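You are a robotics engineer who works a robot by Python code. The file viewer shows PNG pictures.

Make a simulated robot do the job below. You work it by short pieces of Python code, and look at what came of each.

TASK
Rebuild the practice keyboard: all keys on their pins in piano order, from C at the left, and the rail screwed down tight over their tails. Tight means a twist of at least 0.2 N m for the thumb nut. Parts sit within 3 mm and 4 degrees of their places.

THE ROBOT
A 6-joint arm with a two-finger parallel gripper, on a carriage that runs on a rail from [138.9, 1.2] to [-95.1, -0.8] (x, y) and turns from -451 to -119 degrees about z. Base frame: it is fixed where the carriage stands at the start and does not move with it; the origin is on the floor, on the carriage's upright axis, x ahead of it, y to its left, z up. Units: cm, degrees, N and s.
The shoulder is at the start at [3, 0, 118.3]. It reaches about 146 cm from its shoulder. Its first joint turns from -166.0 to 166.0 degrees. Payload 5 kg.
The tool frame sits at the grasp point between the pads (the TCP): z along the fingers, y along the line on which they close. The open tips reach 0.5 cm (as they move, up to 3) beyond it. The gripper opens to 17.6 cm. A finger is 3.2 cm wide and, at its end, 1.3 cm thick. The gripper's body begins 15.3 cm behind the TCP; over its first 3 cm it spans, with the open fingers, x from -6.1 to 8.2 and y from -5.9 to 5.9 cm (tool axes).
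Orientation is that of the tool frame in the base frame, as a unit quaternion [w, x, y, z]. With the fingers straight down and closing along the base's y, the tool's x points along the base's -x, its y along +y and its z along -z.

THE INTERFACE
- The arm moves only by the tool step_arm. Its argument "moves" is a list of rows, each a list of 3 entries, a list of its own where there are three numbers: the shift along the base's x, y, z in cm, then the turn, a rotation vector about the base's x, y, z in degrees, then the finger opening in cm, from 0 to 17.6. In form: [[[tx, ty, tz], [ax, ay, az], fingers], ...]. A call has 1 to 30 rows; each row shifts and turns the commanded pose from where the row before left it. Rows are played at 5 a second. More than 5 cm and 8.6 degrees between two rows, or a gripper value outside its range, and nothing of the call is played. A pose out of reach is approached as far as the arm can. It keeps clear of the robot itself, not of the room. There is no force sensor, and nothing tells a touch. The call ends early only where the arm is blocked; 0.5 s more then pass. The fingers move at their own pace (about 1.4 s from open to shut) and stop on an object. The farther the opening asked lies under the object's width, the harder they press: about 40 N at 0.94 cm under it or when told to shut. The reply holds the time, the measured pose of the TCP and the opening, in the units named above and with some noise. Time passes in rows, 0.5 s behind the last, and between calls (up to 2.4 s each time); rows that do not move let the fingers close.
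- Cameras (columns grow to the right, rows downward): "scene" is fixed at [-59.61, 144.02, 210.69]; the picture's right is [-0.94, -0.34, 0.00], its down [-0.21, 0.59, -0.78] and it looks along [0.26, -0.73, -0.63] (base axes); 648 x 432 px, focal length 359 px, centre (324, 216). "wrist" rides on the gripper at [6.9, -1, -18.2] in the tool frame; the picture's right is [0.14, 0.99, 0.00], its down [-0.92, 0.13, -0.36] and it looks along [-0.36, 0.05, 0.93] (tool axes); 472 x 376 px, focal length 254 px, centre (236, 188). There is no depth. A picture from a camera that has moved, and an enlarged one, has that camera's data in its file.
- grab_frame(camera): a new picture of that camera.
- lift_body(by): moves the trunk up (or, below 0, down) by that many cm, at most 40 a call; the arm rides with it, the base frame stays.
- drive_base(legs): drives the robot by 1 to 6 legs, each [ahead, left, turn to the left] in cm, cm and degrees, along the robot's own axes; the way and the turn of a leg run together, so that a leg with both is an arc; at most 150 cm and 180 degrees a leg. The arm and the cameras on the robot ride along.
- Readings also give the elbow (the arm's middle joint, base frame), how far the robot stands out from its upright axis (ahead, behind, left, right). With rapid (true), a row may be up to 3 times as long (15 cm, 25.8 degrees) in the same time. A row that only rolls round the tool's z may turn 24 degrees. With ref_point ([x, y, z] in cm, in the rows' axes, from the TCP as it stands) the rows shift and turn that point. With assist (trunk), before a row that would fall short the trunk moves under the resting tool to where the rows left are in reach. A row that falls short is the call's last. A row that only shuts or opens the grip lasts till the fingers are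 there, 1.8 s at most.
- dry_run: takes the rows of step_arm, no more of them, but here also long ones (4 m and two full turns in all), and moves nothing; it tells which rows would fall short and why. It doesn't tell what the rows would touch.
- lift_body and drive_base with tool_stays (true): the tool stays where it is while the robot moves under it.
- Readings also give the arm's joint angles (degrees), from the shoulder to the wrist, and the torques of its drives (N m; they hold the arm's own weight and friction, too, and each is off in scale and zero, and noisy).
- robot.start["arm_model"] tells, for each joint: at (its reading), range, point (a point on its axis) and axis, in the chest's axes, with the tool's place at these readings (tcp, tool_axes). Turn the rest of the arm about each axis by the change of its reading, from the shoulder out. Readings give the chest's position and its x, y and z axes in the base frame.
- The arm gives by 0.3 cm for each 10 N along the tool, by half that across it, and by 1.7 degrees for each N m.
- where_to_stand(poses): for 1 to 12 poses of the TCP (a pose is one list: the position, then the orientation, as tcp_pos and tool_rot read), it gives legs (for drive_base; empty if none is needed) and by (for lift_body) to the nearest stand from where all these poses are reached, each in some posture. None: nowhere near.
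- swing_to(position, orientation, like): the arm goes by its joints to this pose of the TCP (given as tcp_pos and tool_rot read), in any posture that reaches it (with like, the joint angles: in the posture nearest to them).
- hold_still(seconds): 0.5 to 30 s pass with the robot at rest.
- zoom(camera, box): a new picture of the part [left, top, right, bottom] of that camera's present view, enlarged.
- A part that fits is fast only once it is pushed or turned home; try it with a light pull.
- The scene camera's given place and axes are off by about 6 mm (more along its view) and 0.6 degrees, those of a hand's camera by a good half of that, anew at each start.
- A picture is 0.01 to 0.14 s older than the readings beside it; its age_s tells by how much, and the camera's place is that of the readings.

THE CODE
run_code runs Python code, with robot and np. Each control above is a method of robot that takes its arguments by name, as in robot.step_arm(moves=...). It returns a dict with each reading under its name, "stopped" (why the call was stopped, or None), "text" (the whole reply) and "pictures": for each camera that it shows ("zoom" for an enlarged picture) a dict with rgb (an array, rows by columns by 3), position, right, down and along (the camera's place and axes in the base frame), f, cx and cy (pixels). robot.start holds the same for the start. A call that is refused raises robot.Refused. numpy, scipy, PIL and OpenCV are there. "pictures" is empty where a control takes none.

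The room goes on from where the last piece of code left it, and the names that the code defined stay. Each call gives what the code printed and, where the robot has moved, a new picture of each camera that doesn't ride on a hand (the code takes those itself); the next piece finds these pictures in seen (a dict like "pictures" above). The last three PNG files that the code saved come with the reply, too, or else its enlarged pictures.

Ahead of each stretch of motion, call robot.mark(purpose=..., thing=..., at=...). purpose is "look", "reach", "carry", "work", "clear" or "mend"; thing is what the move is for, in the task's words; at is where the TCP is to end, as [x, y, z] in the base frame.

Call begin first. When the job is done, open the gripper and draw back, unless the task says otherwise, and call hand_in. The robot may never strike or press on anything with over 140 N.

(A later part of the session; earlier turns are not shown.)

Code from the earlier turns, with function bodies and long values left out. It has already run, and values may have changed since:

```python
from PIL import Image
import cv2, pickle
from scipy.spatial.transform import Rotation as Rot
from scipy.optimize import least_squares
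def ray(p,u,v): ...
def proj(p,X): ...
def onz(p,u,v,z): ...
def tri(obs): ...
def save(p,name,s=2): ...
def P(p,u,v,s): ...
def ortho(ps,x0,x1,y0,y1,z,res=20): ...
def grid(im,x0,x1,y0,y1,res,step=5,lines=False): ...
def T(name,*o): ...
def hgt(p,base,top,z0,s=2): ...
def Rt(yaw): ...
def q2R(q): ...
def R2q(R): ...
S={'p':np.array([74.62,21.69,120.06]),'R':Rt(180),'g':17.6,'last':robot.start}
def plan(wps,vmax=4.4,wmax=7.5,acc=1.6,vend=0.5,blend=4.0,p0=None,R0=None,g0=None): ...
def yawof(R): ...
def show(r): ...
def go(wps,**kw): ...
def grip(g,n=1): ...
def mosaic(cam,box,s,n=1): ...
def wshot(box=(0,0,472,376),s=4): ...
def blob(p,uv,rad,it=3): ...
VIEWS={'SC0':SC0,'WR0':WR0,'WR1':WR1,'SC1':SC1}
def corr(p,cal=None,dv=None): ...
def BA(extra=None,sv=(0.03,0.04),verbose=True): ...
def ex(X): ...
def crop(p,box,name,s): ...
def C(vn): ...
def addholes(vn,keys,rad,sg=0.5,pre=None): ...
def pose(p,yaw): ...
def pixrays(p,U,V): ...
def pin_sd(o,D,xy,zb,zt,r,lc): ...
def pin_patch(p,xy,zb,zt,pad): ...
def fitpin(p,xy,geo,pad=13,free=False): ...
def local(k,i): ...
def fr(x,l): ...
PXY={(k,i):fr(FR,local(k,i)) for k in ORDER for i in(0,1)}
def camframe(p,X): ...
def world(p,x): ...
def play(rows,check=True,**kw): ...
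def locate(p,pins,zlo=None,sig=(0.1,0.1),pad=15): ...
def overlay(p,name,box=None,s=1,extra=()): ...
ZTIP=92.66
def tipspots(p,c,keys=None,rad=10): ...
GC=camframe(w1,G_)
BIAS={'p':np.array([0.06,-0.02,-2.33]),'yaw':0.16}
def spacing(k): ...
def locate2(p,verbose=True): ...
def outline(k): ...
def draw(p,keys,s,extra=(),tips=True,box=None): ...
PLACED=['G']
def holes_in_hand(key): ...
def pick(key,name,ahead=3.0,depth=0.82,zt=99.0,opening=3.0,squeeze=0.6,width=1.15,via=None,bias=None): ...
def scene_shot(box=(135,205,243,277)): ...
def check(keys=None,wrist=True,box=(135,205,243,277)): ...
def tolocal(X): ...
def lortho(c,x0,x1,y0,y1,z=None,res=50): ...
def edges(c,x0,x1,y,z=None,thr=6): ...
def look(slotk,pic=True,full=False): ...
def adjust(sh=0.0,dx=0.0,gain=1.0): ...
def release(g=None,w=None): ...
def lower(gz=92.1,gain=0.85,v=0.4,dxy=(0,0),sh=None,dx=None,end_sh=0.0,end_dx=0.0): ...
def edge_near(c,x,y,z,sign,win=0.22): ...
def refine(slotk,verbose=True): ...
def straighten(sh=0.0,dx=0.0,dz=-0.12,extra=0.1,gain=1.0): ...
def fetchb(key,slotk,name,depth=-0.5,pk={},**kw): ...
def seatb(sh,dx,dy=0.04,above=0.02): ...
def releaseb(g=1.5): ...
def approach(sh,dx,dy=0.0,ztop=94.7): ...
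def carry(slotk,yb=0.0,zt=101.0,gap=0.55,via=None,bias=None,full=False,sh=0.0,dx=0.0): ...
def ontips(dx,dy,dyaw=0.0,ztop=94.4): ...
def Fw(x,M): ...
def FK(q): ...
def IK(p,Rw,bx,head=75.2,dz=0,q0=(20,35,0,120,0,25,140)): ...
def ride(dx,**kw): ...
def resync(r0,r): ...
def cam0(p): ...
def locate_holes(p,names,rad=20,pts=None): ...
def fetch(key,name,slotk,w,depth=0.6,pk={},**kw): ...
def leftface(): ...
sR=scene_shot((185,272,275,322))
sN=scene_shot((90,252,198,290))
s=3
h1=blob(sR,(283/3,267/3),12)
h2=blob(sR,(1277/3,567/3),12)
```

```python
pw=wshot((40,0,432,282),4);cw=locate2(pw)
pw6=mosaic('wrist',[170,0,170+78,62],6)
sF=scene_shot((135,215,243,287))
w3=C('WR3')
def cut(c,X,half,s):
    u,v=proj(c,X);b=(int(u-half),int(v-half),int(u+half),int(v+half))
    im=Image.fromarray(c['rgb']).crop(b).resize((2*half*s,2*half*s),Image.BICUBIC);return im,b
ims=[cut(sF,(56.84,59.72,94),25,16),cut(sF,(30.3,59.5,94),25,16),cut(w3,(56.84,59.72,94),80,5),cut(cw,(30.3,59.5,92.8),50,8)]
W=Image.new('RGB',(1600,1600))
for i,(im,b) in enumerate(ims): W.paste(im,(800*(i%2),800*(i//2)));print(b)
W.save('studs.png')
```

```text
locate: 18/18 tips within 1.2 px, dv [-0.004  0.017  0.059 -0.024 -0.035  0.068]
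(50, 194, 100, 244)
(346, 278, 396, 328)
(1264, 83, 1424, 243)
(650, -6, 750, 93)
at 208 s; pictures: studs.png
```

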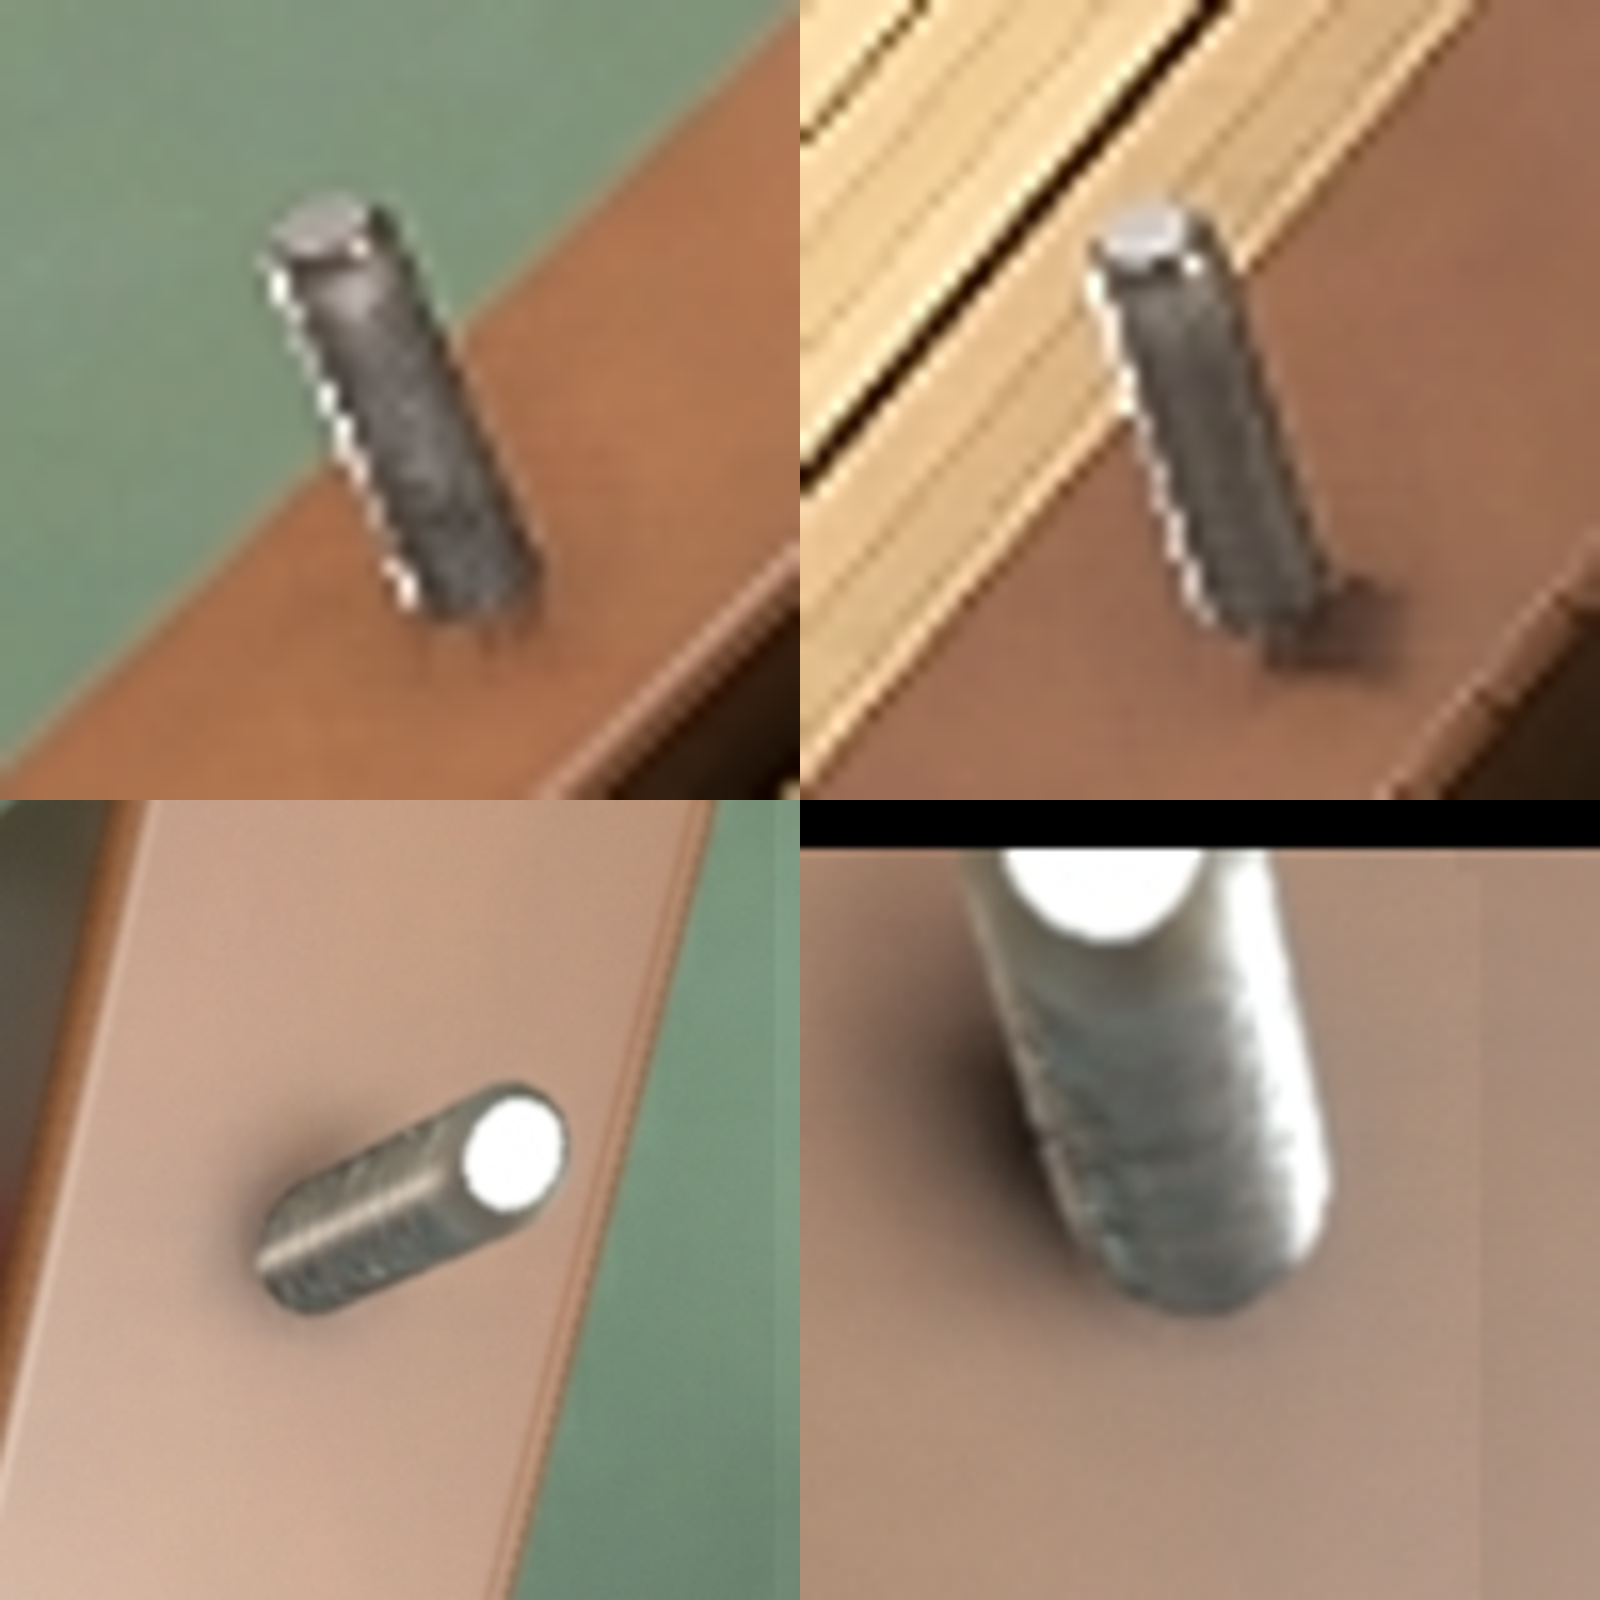

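```python
SR_=T('stud R top',(sF,50+321/16,194+230/16),(w3,1264+513/5,83+(1153-800)/5))
SL_=T('stud L top',(sF,346+(1145-800)/16,278+235/16),(cw,687.75,-1.8))
print(tolocal(SR_),tolocal(SL_),np.linalg.norm(SR_-SL_),np.degrees(np.arctan2(*(SR_-SL_)[1::-1])))
print('base R',onz(w3,1264+313/5,83+(1253-800)/5,92.79),'base L',onz(cw,650+(1195-800)/8,-6+(1180-800)/8.08,92.79))
d=np.linalg.norm(camframe(w3,SR_)[2]);print('top dia',103/5*d/w3['f'],'stud dia',(132/5)*d/w3['f'])
# nuts
for nm,(x0,y0),uv in[('n1',(215,40),(436,329)),('n2',(35,105),(448,332))]:
    u,v=x0+uv[0]/10,y0+uv[1]/10
    for z in(88.3,88.45,88.6,88.9): print(nm,onz(sN,u,v,z).round(2))
print(hgt(sN,(215+26.0,40+39.0),(215+31.0,40+49.8),88.45,1))
print(S['p'],S['last']['text'])
```

```text
stud R top [56.88 59.73 95.21] [0.003, 0.003]
stud L top [30.29 59.53 95.23] [0.01, 0.01]
[25.03632366  9.19119806] [-1.55651134  9.19709007] 26.592844755948615 0.43136880453997306
base R [56.87337089 59.71083668 92.79      ] base L [30.28152543 59.53842381 92.79      ]
top dia 0.44124005469407646 stud dia 0.5654726914526028
n1 [63.08 64.57 88.3 ]
n1 [62.93 64.66 88.45]
n1 [62.78 64.76 88.6 ]
n1 [62.48 64.96 88.9 ]
n2 [70.82 74.45 88.3 ]
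n2 [70.66 74.53 88.45]
n2 [70.5  74.62 88.6 ]
n2 [70.18 74.79 88.9 ]
(array([63.74, 65.64, 88.45]), np.float64(87.25), np.float64(0.23))
[33.91360415 47.61531727 95.85033526] time_s: 207.9
tcp_pos: [33.83, 47.66, 95.78]
tool_rot: [0.004, 0.704, 0.71, 0.001]
gripper_width: 1.28
joint angles: [29.1, 21.8, 0.0, 117.9, -0.8, 40.1, 136.4]
joint torques: [1.21, -42.72, 1.34, -17.82, -0.61, -0.44, -0.29]
elbow: [10.28, 23.35, 161.87]
joints allow a turn about the tool's z of: [30.0, -310.0]
trunk travel left (down, up): [-0.1, 34.9]
robot x, y, heading: [-9.85, -0.01, 75.4]
stands out: [65.9, 41.1, 107.7, 169.6]
chest position: [-10.2, -0.07, 103.52]
chest axes: [[0.2523, 0.9676, 0.0001], [-0.9676, 0.2523, -0.0001], [-0.0001, 0.0, 1.0]]
at 208 s; pictures: none, as the robot has not moved
```

```python
print(S['g'])
RH=[onz(sR,*h2[0],89.3),onz(sR,*h1[0],89.3)]   # left, right hole
STUD=[SL_,SR_]
ru=(RH[1]-RH[0])/np.linalg.norm(RH[1]-RH[0]);rc=(RH[0]+RH[1])/2
gp=rc-1.9*ru;print(RH,gp)
for p,y in[(gp+[0,0,2],180.5),(gp+[0,0,8],180.5),((41.7,59.6,97),180.5)]: print(IK(p,Rt(y),-10.2,dz=-14.7))
```

```text
1.27
[array([-1.66291278, 65.90059908, 89.3       ]), array([24.93688039, 66.0928456 , 89.3       ])] [ 9.73703343 65.9829907  89.3       ]
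(array([  2.1,  27.3, 115.2,  -0. ,  37.5,  72.6]), 0.0)
(array([  2.1,  23.5, 112.4,   0. ,  44. ,  72.6]), 0.0)
(array([27.2, 31. , 98.7,  0. , 50.3, 47.5]), 0.0)
at 208 s; pictures: none, as the robot has not moved
```

```python
tgtR=gp-[0,0,0.5]-BIAS['p']
robot.mark(purpose='reach',thing='rail',at=[float(x) for x in tgtR.round(1)])
wp=[([*S['p'][:2],101.8],None,None),([*(tgtR[:2]+[3,-2]),101.0],180.5,4.2),(tgtR+[0,0,3.0],180.55,4.2,2.0)]
go(wp,blend=4)
pr=wshot((100,0,372,376),4);c=corr(pr,None,cam0(pr));save(pr,'w.png',1)
print(world(c,GC),[proj(c,h).round() for h in RH])
```

```text
t 212.1 tcp [9.44, 66.07, 94.11] yaw -179.43 zax [0.34 0.35] g 4.12 | cmd [ 9.57 65.92 94.18] -179.45 | J [1.9, 25.3, 0.0, 114.3, -0.3, 40.1, 73.2] T [-0.12, -47.17, 0.98, -17.91, -0.52, -0.48, -0.13] stop None
[ 9.64695389 66.07860323 91.79335017] [array([643., 131.]), array([ 489., 1170.])]
at 212 s; pictures: scene, w.png
```

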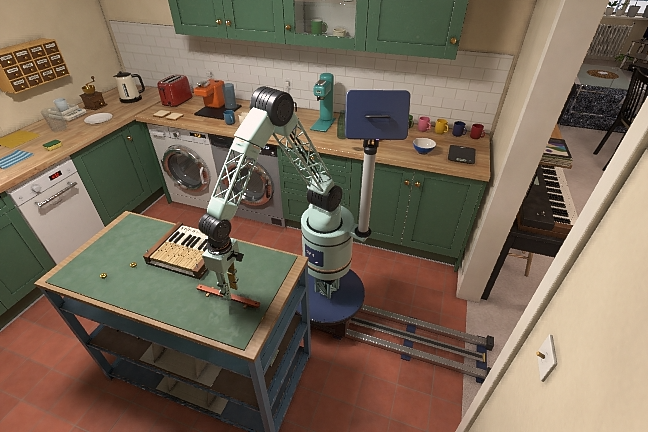

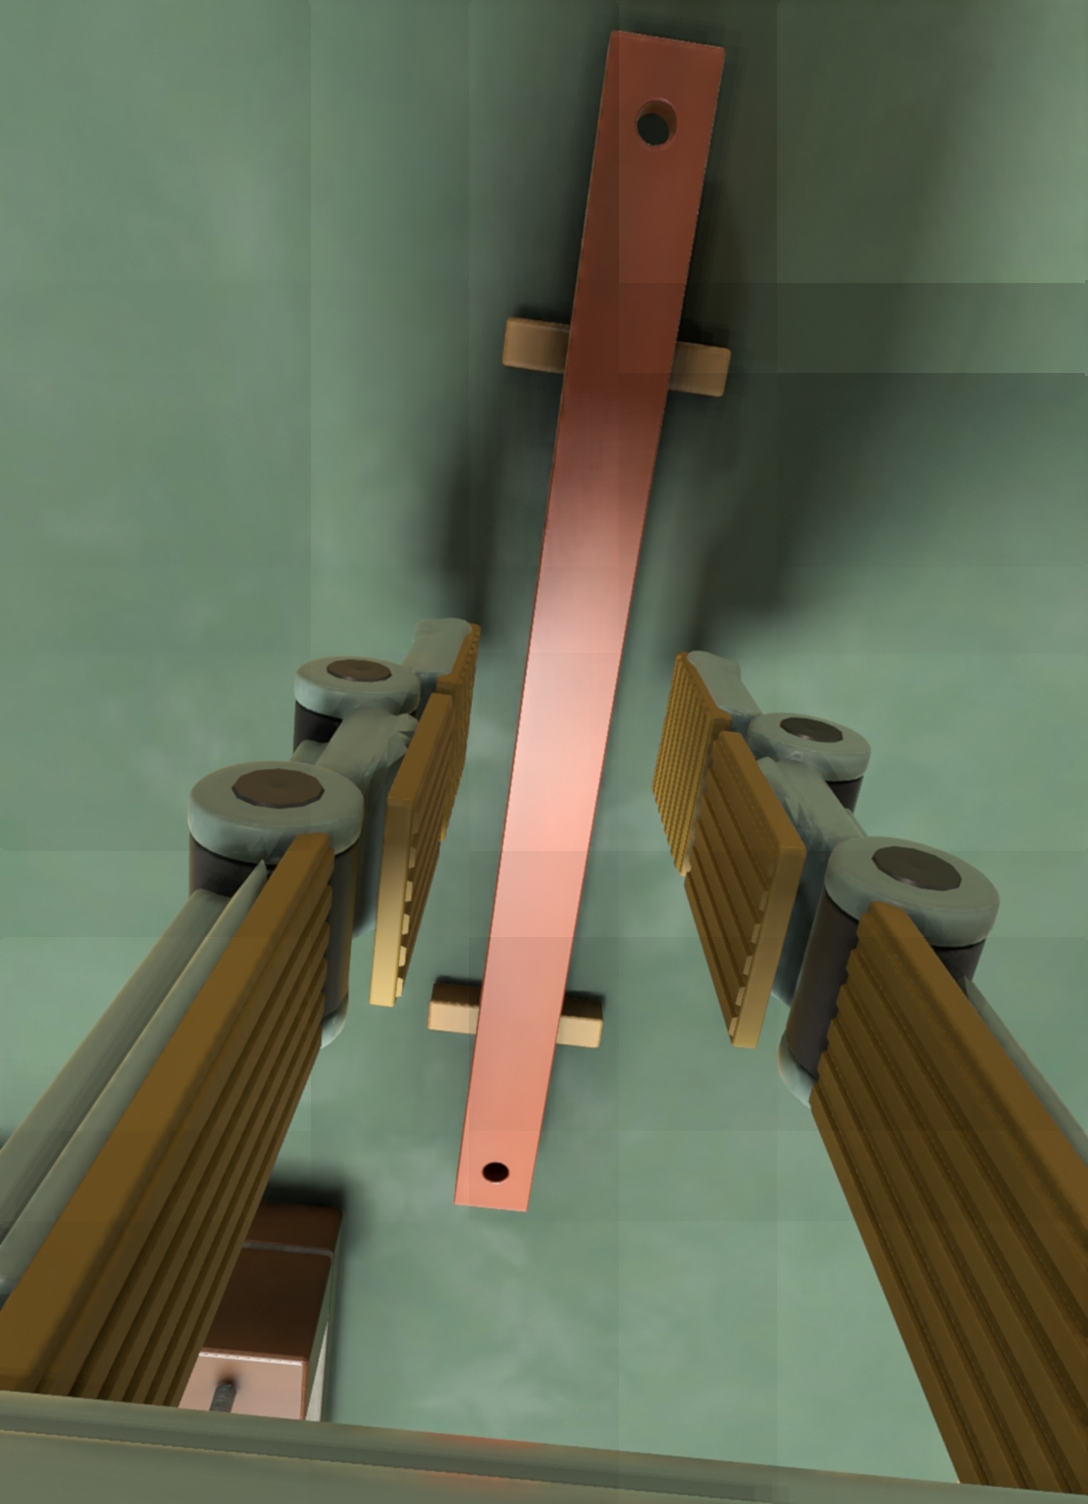

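```python
def fit_circle(c,X,z,r0,span=0.18,n=48,ang=(0,360),sign=0,ch=None):
    """edge points of a circle of about radius r0 round X on plane z -> centre, radius"""
    g=c['rgb'].astype(np.float32);g=g.mean(2) if ch is None else g@np.array(ch,np.float32)
    g=cv2.GaussianBlur(g,(0,0),0.8);X=np.array(X[:2],float)
    for it in range(3):
        a=np.radians(np.linspace(*ang,n,endpoint=False));rr=np.linspace(r0-span,r0+span,81)
        P=X+np.stack([np.cos(a)[:,None]*rr,np.sin(a)[:,None]*rr],-1)
        uv=(proj(c,np.dstack([P,np.full(P.shape[:2],z)]))-0.5).astype(np.float32)
        v=cv2.remap(g,uv[...,0],uv[...,1],cv2.INTER_CUBIC);d=np.gradient(v,axis=1)
        d=np.abs(d) if sign==0 else d*sign
        i=d[:,2:-2].argmax(1)+2;E=P[np.arange(n),i]
        s=least_squares(lambda x:np.linalg.norm(E-x[:2],axis=1)-x[2],[*X,r0],loss='cauchy',f_scale=0.015)
        X=s.x[:2];r0=s.x[2];span=max(span*0.6,0.06)
    return np.r_[X,z],r0,float(np.median(np.abs(s.fun)))
crop(pr,(616,82,696,162),'a.png',10)
A=T('left hole',(sR,*h2[0]),(c,656.3,122.3));B=T('right hole',(sR,*h1[0]),(c,495.5,1171.8))
for z in(89.2,89.3,89.4,89.5):
    a=fit_circle(c,onz(c,656.3,122.3,z),z,0.42,span=0.06,sign=1);b_=fit_circle(c,onz(c,495.5,1171.8,z),z,0.40,span=0.1,sign=1)
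    print(z,a[0].round(3),round(a[1],3),b_[0].round(3),round(b_[1],3),np.linalg.norm(a[0]-b_[0]).round(3),np.degrees(np.arctan2(*(b_[0]-a[0])[1::-1])).round(2))
    print('  corners',[onz(c,u,v,z)[:2].round(2).tolist() for u,v in[(611,31),(725,48),(455,1203),(527,1212)]])
print('bottom of the left hole',[onz(c,653,129,z).round(2) for z in(88.1,88.2,88.3)])
print('tips',[onz(c,u,v,world(c,GC)[2]-0.2).round(2) for u,v in[(480,626),(678,654),(653,787)]])
```

```text
left hole [-1.8  66.11 89.61] [0.012, 0.012]
right hole [24.74 66.27 89.55] [0.015, 0.015]
89.2 [-1.864 66.159 89.2  ] 0.387 [25.089 66.303 89.2  ] 0.379 26.954 0.31
  corners [[-3.24, 65.01], [-3.28, 67.24], [26.42, 65.25], [26.47, 67.42]]
89.3 [-1.846 66.153 89.3  ] 0.386 [24.991 66.294 89.3  ] 0.378 26.837 0.3
  corners [[-3.22, 65.01], [-3.25, 67.23], [26.32, 65.24], [26.37, 67.41]]
89.4 [-1.828 66.144 89.4  ] 0.385 [24.896 66.285 89.4  ] 0.377 26.725 0.3
  corners [[-3.19, 65.0], [-3.23, 67.21], [26.22, 65.24], [26.27, 67.4]]
89.5 [-1.809 66.138 89.5  ] 0.384 [24.799 66.278 89.5  ] 0.374 26.608 0.3
  corners [[-3.17, 65.0], [-3.2, 67.2], [26.11, 65.24], [26.16, 67.39]]
bottom of the left hole [array([-1.95, 66.18, 88.1 ]), array([-1.93, 66.17, 88.2 ]), array([-1.92, 66.17, 88.3 ])]
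tips [array([ 8.13, 63.96, 91.59]), array([ 8.15, 68.21, 91.59]), array([11.26, 68.24, 91.59])]
at 212 s; pictures: a.png
```

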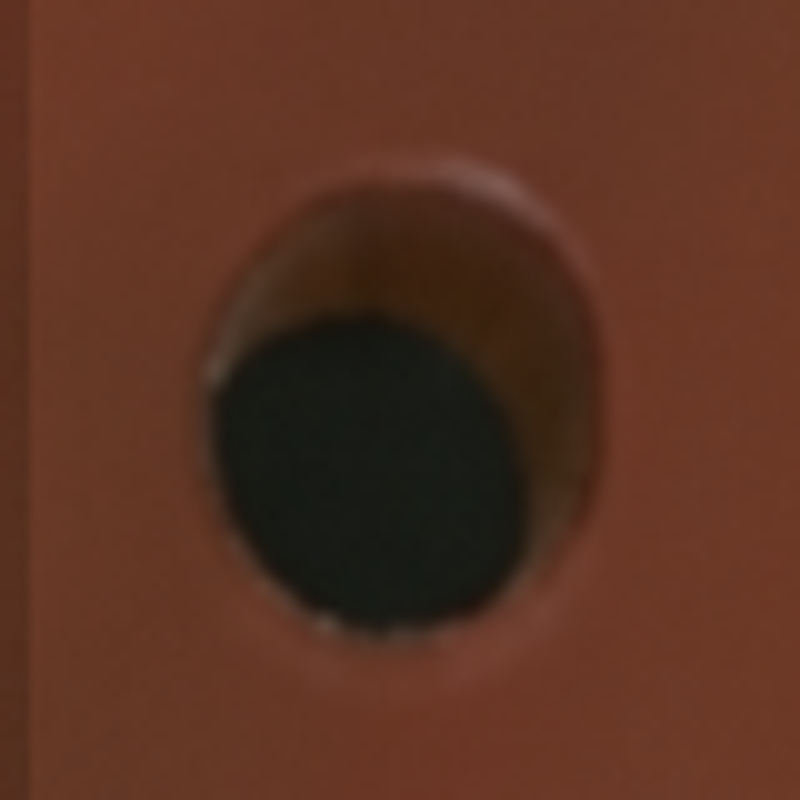

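```python
go([(S['p']+[0,0.11,-2.84],180.4,3.6,1.2)]);grip(1.3)
def railshot():
    p=wshot((140,0,332,376-50),4);return p
pg=railshot();cg=corr(pg,None,cam0(pg));save(pg,'w.png',1.2)
s_=scene_shot((185,262,275,322));save(s_,'s.png',3)
print(world(cg,GC))
```

```text
t 213.2 tcp [9.37, 66.05, 91.32] yaw 180.00 zax [0.34 0.23] g 3.55 | cmd [ 9.57 66.03 91.34] -179.60 | J [1.9, 27.2, 0.0, 115.4, -0.3, 37.2, 73.7] T [-0.04, -46.76, -0.56, -18.55, -0.64, -0.43, -0.2] stop None
t 213.9 tcp [9.37, 66.06, 91.29] yaw 180.00 zax [0.34 0.34] g 2.22 | cmd [ 9.57 66.03 91.34] -179.60 | J [1.9, 27.2, 0.0, 115.4, -0.3, 37.1, 73.7] T [-1.05, -48.04, 2.28, -16.8, -0.57, -0.57, -0.29] stop None
[ 9.55931118 66.0703267  88.96618519]
at 214 s; pictures: scene, w.png, s.png
```

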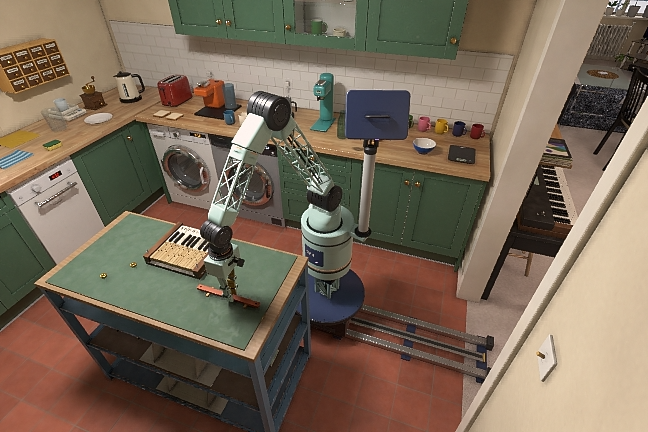

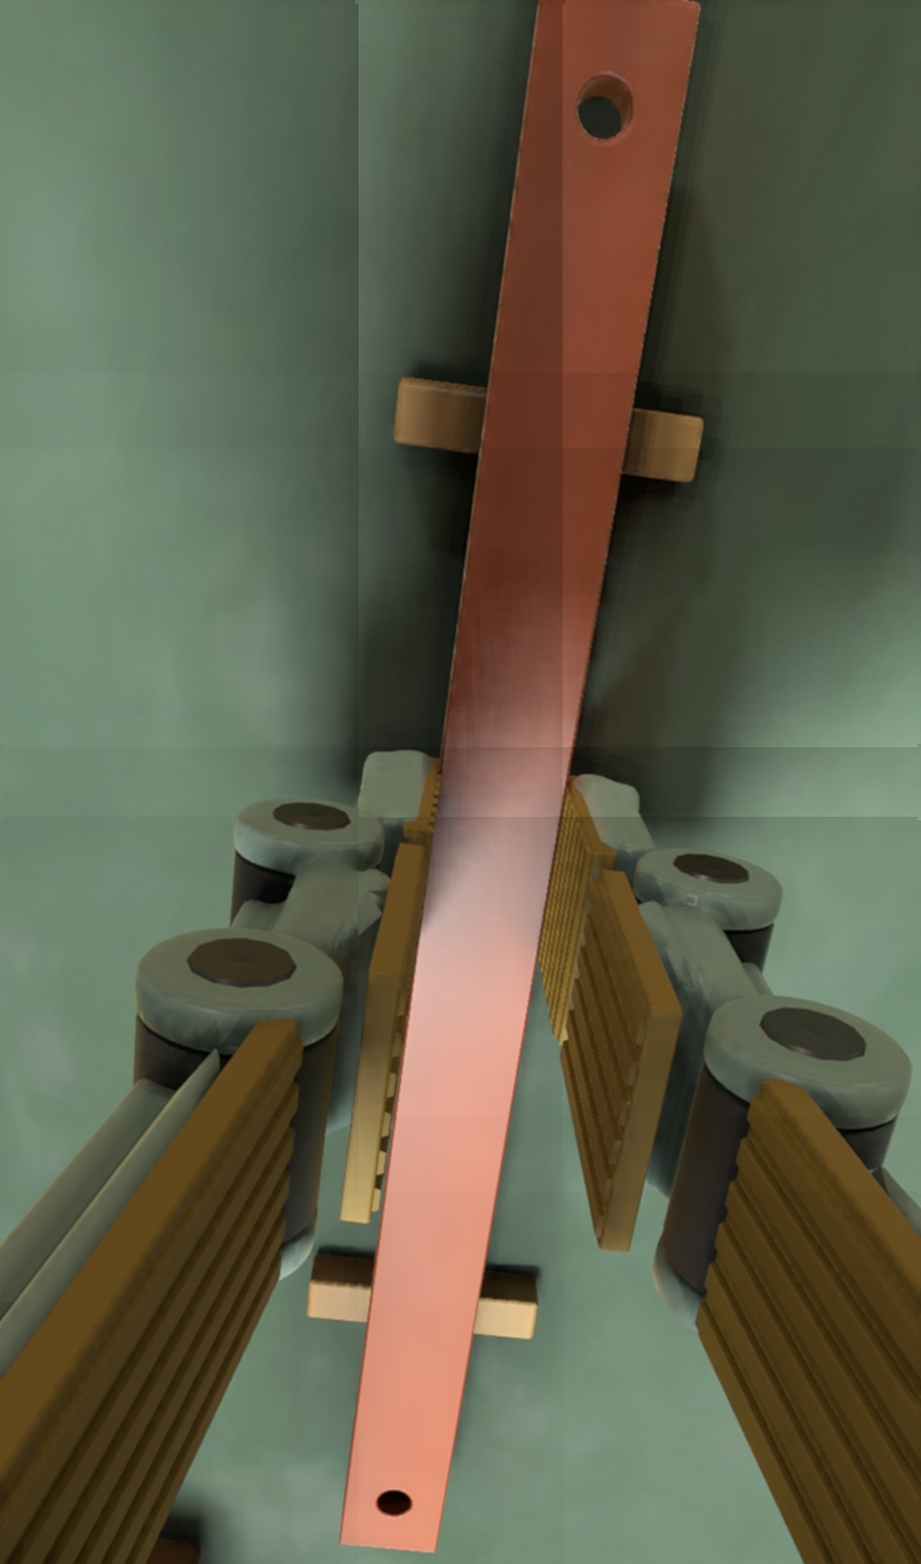

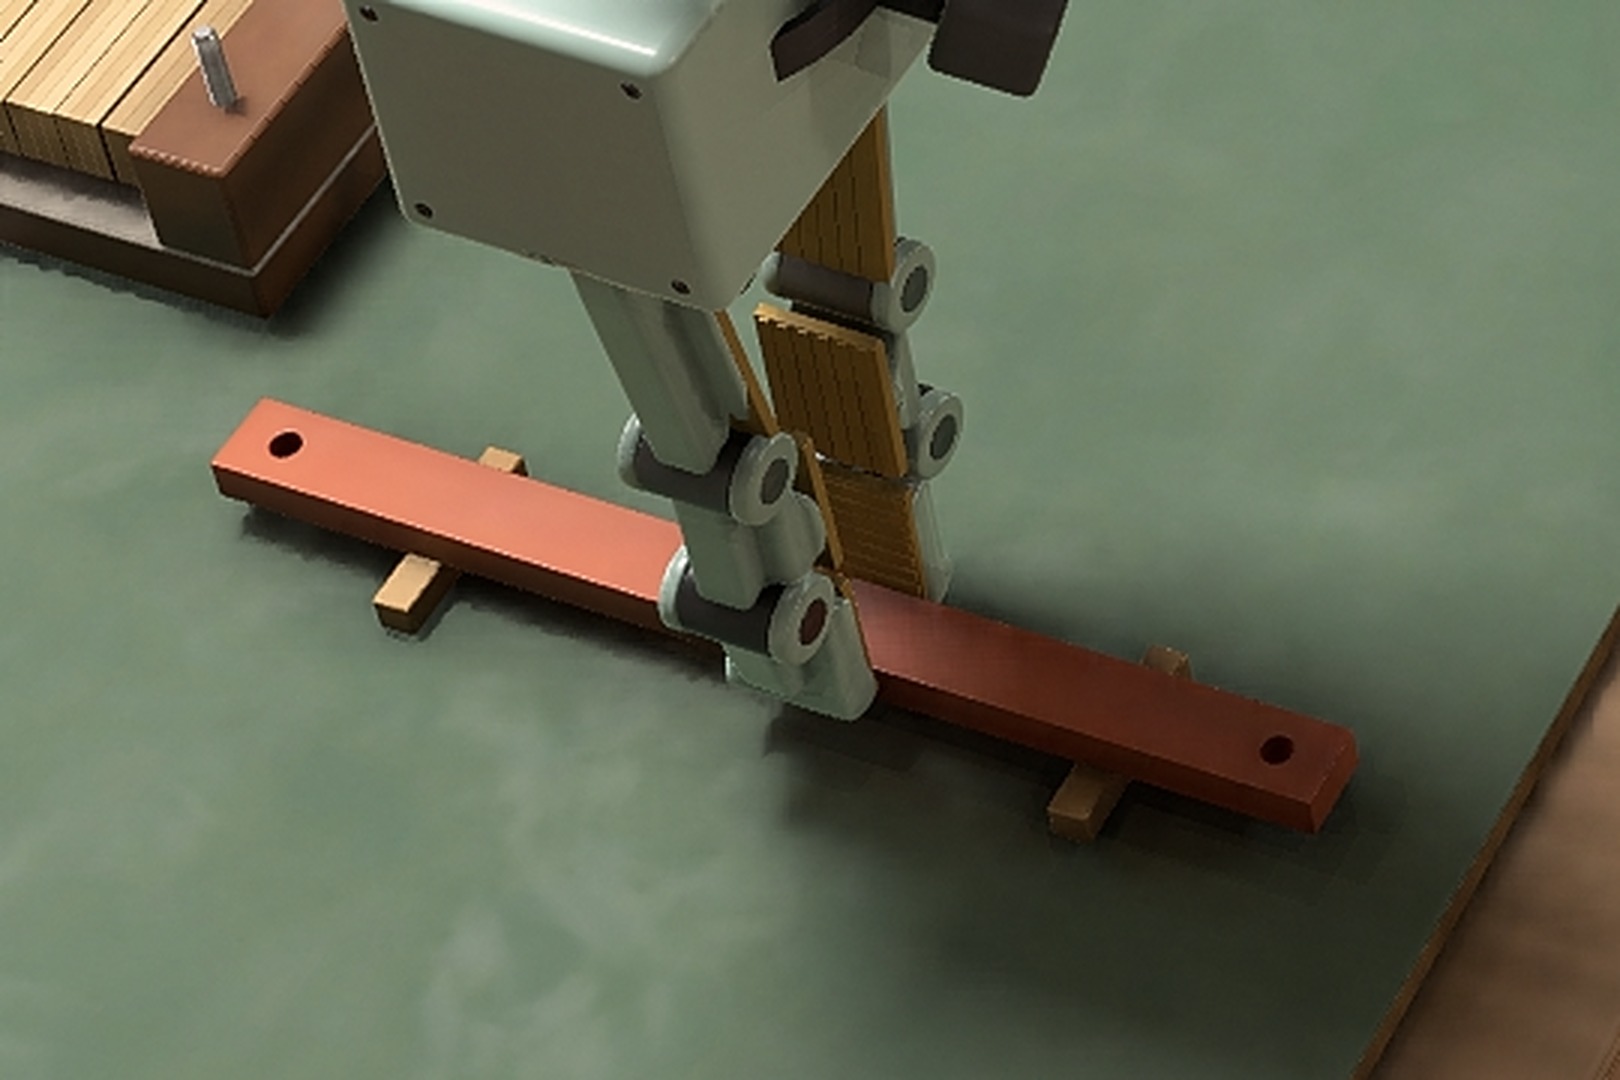

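```python
from scipy.optimize import brentq
def rail_in_cam(c,uvL,uvR,z0,dzr=0.0):
    z=z0
    for it in range(3):
        a=fit_circle(c,onz(c,*uvL,z),z,0.39,span=0.06,sign=1);b_=fit_circle(c,onz(c,*uvR,z+dzr),z+dzr,0.38,span=0.1,sign=1)
        uvL=proj(c,a[0]);uvR=proj(c,b_[0])
        z=brentq(lambda z:np.linalg.norm(onz(c,*uvL,z)-onz(c,*uvR,z+dzr))-26.6,z0-2,z0+2)
    print('r %.3f %.3f res %.3f %.3f'%(a[1],b_[1],a[2],b_[2]),'uv',uvL.round(1),uvR.round(1))
    return [onz(c,*uvL,z),onz(c,*uvR,z+dzr)],(uvL,uvR)
hh,UVR=rail_in_cam(cg,(605/1.2,107/1.2),(394/1.2,1502/1.2),89.5)
print(hh,np.degrees(np.arctan2(*(hh[1]-hh[0])[1::-1])),world(cg,GC))
RHC=[camframe(cg,h) for h in hh];RREL=[h-world(cg,GC) for h in hh];print(RREL)
# thickness and scene check
print(hgt(s_,(211,463),(220,496),89.45,3),hgt(s_,(1311,803),(1316,835),89.45,3))
for uv in[(285/3,444/3),(1277/3,749/3)]:
    b_=blob(s_,uv,12);print(b_,onz(s_,*b_[0],89.45).round(2))
print('tip',hgt(s_,(872,668),(877,700),89.45,3))
```

```text
r 0.384 0.378 res 0.006 0.007 uv [505.   89.4] [ 328.7 1253.1]
[array([-1.85492694, 66.05745457, 89.49814278]), array([24.74503753, 66.10092636, 89.49814278])] 0.09363725019485929 [ 9.55931118 66.0703267  88.96618519]
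[array([-11.41423812,  -0.01287212,   0.53195759]), array([15.18572636,  0.03059966,  0.53195759])]
(array([26.19, 67.17, 89.45]), np.float64(88.26), np.float64(0.68)) (array([-3.16, 67.1 , 89.45]), np.float64(88.28), np.float64(0.29))
(array([ 95.25259075, 148.32227482]), np.float64(69.734375)) [24.84 66.1  89.45]
(array([425.69640566, 250.0604031 ]), np.float64(79.171875)) [-1.74 66.05 89.45]
tip (array([ 8.19, 67.14, 89.45]), np.float64(88.3), np.float64(0.94))
at 214 s; pictures: none, as the robot has not moved
```

```python
Rz=lambda a:Rot.from_rotvec([0,0,np.radians(a)])
mid=Rz(0.34).apply((RREL[0]+RREL[1])/2)
tgt=np.r_[((STUD[0]+STUD[1])/2)[:2],95.22+0.55+1.2]-mid-np.array([0.12,0.05,-2.38])
robot.mark(purpose='carry',thing='rail',at=[float(x) for x in (tgt-[0,0,2.98]).round(1)])
go([([*S['p'][:2],102.5],None,None),([*tgt[:2],103.0],180.5,None),(tgt+[0,0,1.0],None,None,1.2),(tgt,None,None,0.4)],blend=4,vend=0.3,vmax=3.8)
ph=wshot((0,0,372,326),4);ch=locate2(ph)
Image.fromarray(draw(ch,PLACED,1,extra=[world(ch,x) for x in RHC]+STUD)).save('w.png')
s_=scene_shot((135,215,243,287));Image.fromarray(draw(s_,[],2.5,tips=False,extra=[world(ch,x) for x in RHC]+STUD)).save('s.png')
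print([world(ch,x).round(2) for x in RHC],STUD)
```

```text
t 217.8 tcp [41.47, 59.5, 98.79] yaw -179.54 zax [0.23 0.46] g 2.22 | cmd [41.58 59.56 98.82] -179.50 | J [27.4, 29.8, 0.0, 98.3, 0.2, 51.5, 47.5] T [0.81, -54.28, 1.07, -24.31, -0.56, -0.24, -0.1] stop None
locate: 15/19 tips within 1.2 px, dv [ 0.089 -0.088 -0.079 -0.015  0.807 -0.126]
[array([30.33, 59.39, 97.11]), array([56.92, 59.59, 96.74])] [array([30.28536053, 59.53060275, 95.2299277 ]), array([56.87744251, 59.73081315, 95.20792494])]
at 218 s; pictures: scene, w.png, s.png
```

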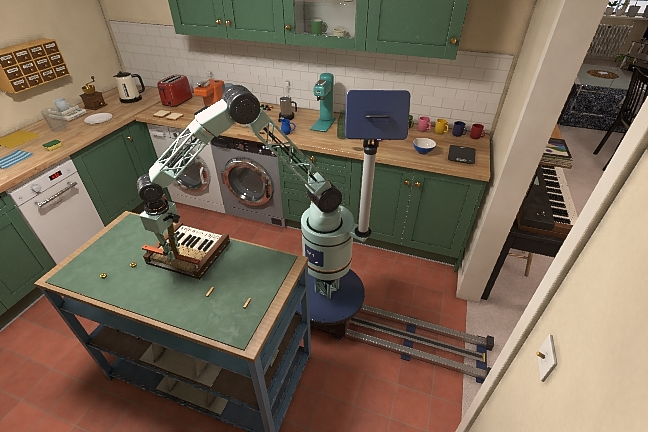

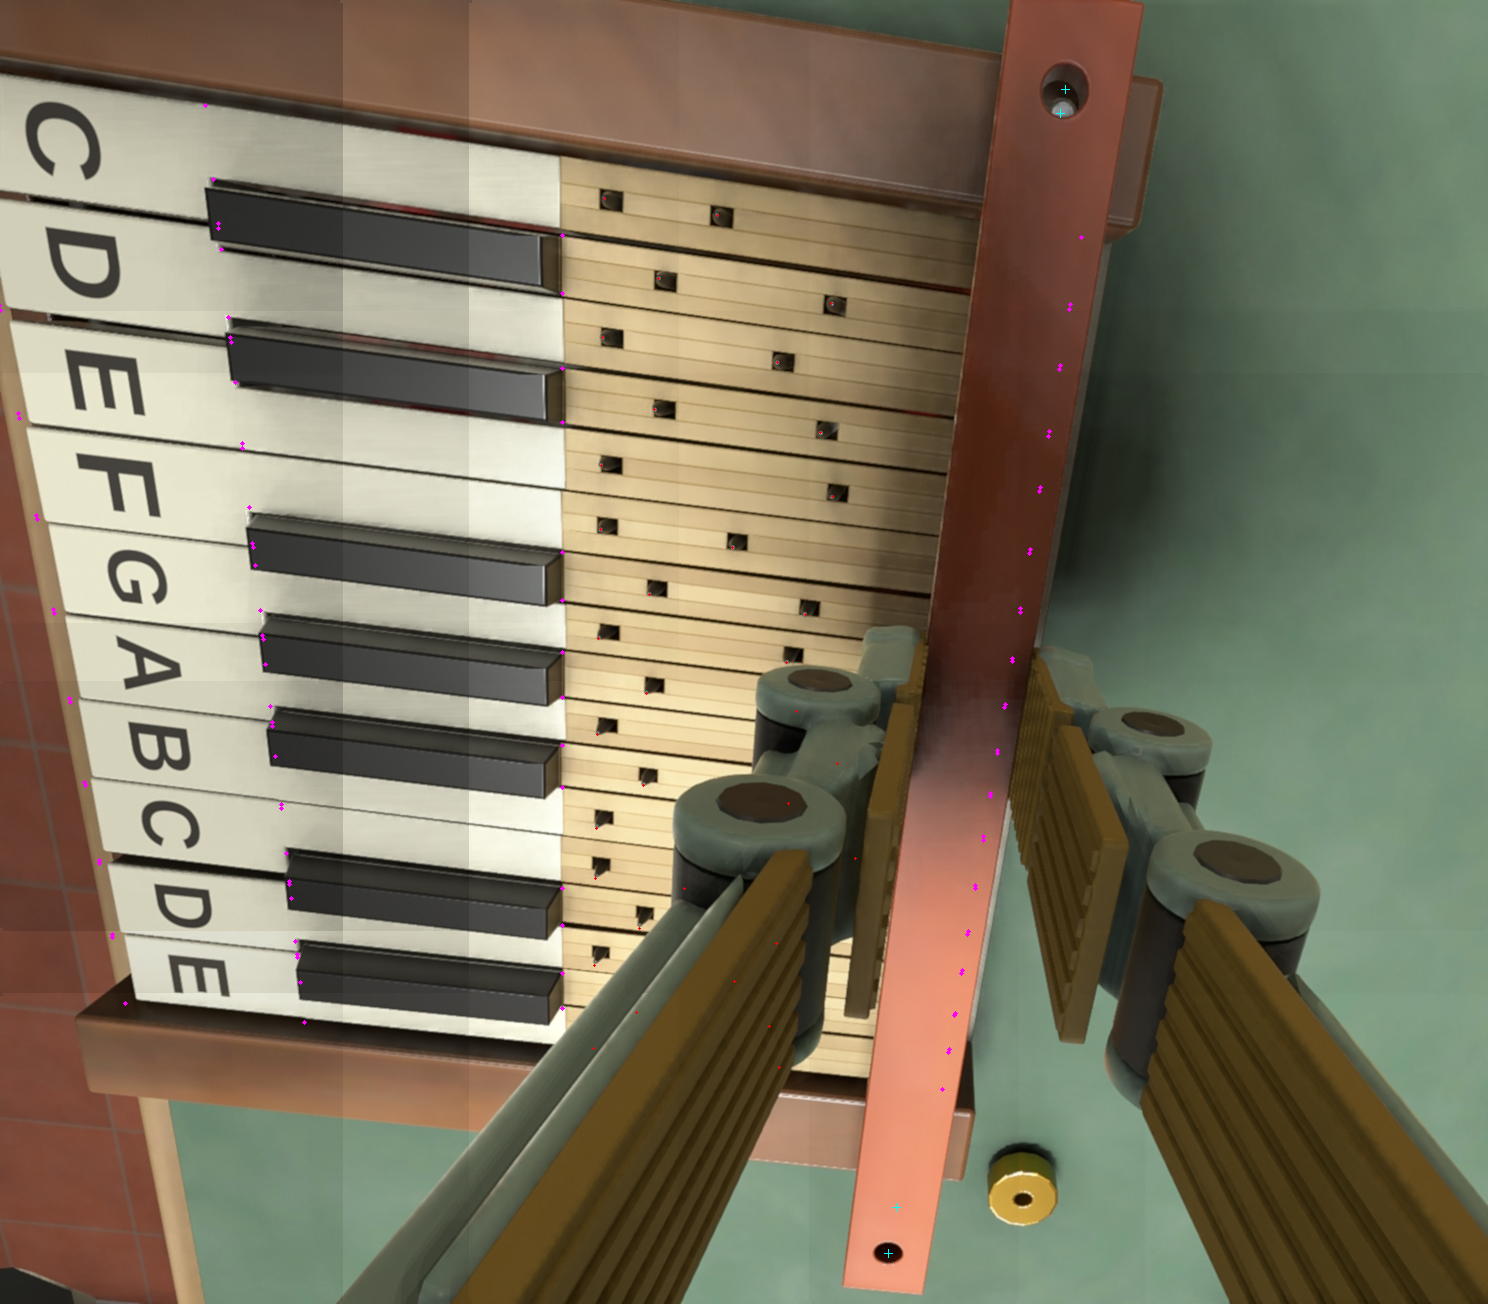

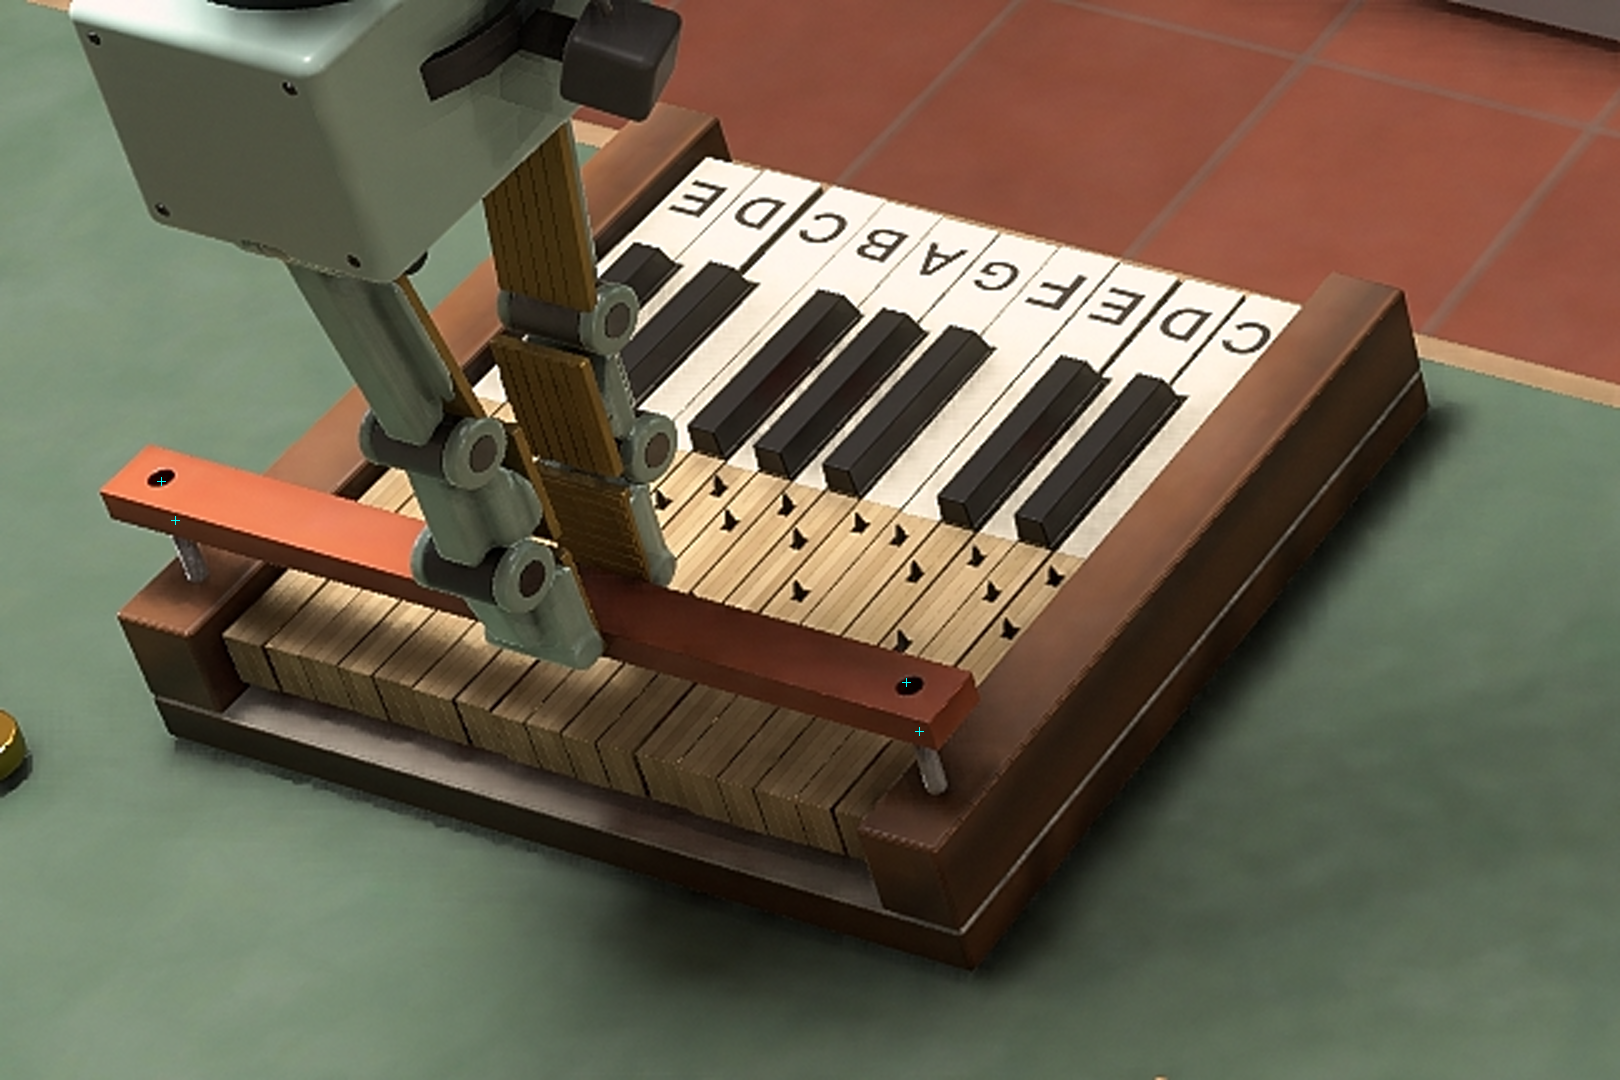

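```python
def rail_fit(ph,s_,RHC,uvS=None,studuv=None):
    x0=cam0(ph);piv=world(corr(ph),GC)
    def cam(x):
        c=corr(ph);Rm=Rot.from_rotvec(np.radians(x[3:6])).as_matrix()
        c['position']=piv+Rm@(c['position']-piv)+x[:3]
        for n in('right','down','along'): c[n]=Rm@c[n]
        return c
    c1=locate2(ph,False);sp=tipspots(ph,c1,rad=5);ks=list(sp)
    X=np.array([[*PXY[k],ZTIP] for k in ks]);uv=np.array([sp[k][:2] for k in ks])
    hs=[blob(s_,proj(s_,world(c1,h)),12)[0] for h in RHC]
    def holes(x): c=cam(x);return [world(c,RHC[i]*(1+x[6+i]/np.linalg.norm(RHC[i]))) for i in(0,1)]
    def f(x):
        c=cam(x);h=holes(x)
        r=[((proj(c,X)-uv)/0.9).ravel(),(x[:6]-x0)/[.15,.15,.15,.25,.25,.25],x[6:]/0.15,[(np.linalg.norm(h[0]-h[1])-26.6)/0.02],((proj(s_,np.array(h))-np.array(hs))/0.25).ravel()]
        if studuv is not None: r.append((proj(c,STUD[0])-studuv)/0.7)
        return np.concatenate(r)
    s=least_squares(f,np.r_[x0,0,0],loss='soft_l1');h=holes(s.x)
    print('dv',(s.x-np.r_[x0,0,0]).round(2),'tip res',np.median(np.abs(s.fun[:2*len(X)])).round(2),'scene res',(proj(s_,np.array(h))-np.array(hs)).round(2).ravel())
    print('holes',h[0].round(3),h[1].round(3),'err',(STUD[0]-h[0]).round(3),(STUD[1]-h[1]).round(3))
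    for z in(h[0][2]-0.1,h[0][2],h[0][2]+0.1): print(' scene only z %.2f'%z,[(STUD[i]-onz(s_,*hs[i],z))[:2].round(3) for i in(0,1)])
    return cam(s.x),h
crop(ph,(1025,50,1105,130),'a.png',10)
cf,hf=rail_fit(ph,s_,RHC)
print(proj(cf,STUD[0]),world(cf,GC),S['p'])
print('nut1',tri([(cf,1022,1199),(sN,215+43.6,40+32.9)]))
```

```text
dv [ 0.06 -0.11 -0.06  0.31  0.54 -0.07  0.11 -0.03] tip res 0.47 scene res [-0.06 -0.01  0.22  0.14]
holes [30.276 59.362 96.976] [56.878 59.58  96.852] err [ 0.01   0.169 -1.746] [-1.000e-03  1.510e-01 -1.644e+00]
 scene only z 96.88 [array([-0.065,  0.244]), array([-0.003,  0.14 ])]
 scene only z 96.98 [array([0.014, 0.17 ]), array([0.099, 0.066])]
 scene only z 97.08 [array([0.093, 0.095]), array([ 0.201, -0.008])]
[1062.46437971  114.5516848 ] [41.70749513 59.44951645 96.44183556] [41.5757432  59.56065417 98.81804241]
nut1 (array([62.64381426, 64.82313206, 88.65416339]), [0.061, 0.061])
at 218 s; pictures: a.png
```

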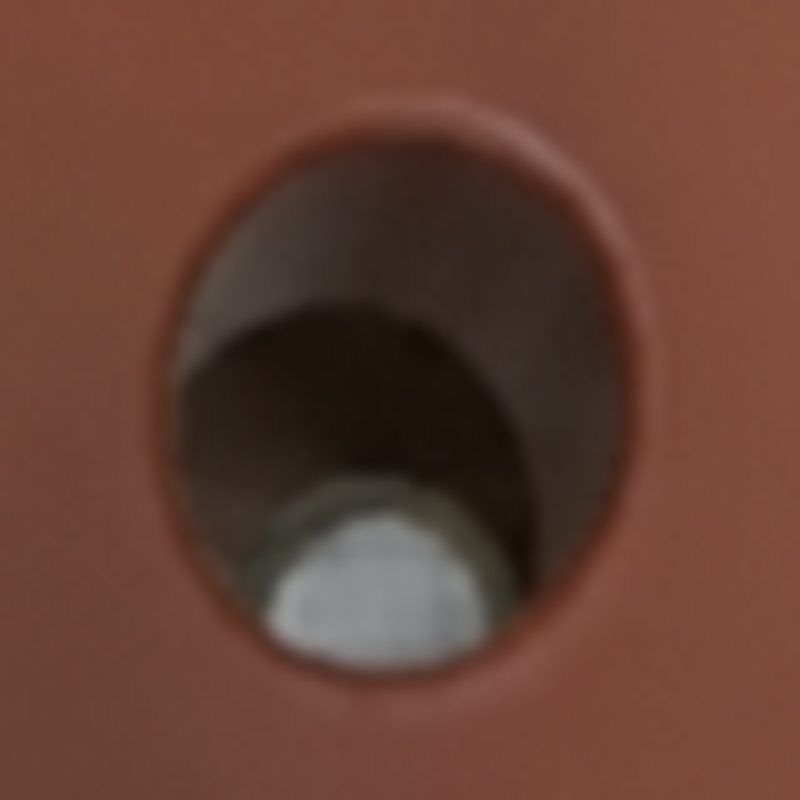

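```python
z3=[0,0,0];g=S['g']
play([[[0,0.09,-0.04],z3,g],[[0,0.07,-0.1],z3,g],[[0,0,-0.2],z3,g],[[0,0,-0.25],z3,g],[[0,0,-0.25],z3,g],[[0,0,-0.2],z3,g]])
ph=wshot((60,0,372,326),4);s_=scene_shot((135,215,243,287))
cf,hf=rail_fit(ph,s_,RHC)
Image.fromarray(draw(cf,[],1,extra=hf+STUD)).save('w.png');Image.fromarray(draw(s_,[],2.5,tips=False)).save('s.png')
u,v=proj(cf,hf[0]);crop(ph,(int(u-40),int(v-40),int(u+40),int(v+40)),'a.png',8)
```

```text
t 219.2 tcp [41.5, 59.57, 97.64] yaw -179.54 zax [-0.    0.46] g 2.22 | cmd [41.58 59.72 97.78] -179.50 | J [27.3, 30.5, 0.0, 98.5, 0.1, 50.7, 47.6] T [0.3, -54.58, 1.45, -22.62, -0.84, -0.42, 0.1] stop None
dv [ 0.08  0.05  0.05  0.18  0.41 -0.13  0.1  -0.02] tip res 0.49 scene res [-0.17  0.03  0.18  0.08]
holes [30.343 59.622 95.921] [56.947 59.77  95.813] err [-0.058 -0.091 -0.691] [-0.07  -0.039 -0.605]
 scene only z 95.82 [array([-0.126, -0.011]), array([-0.081, -0.042])]
 scene only z 95.92 [array([-0.048, -0.085]), array([ 0.021, -0.116])]
 scene only z 96.02 [array([ 0.03 , -0.158]), array([ 0.122, -0.189])]
at 219 s; pictures: scene, w.png, s.png, a.png
```

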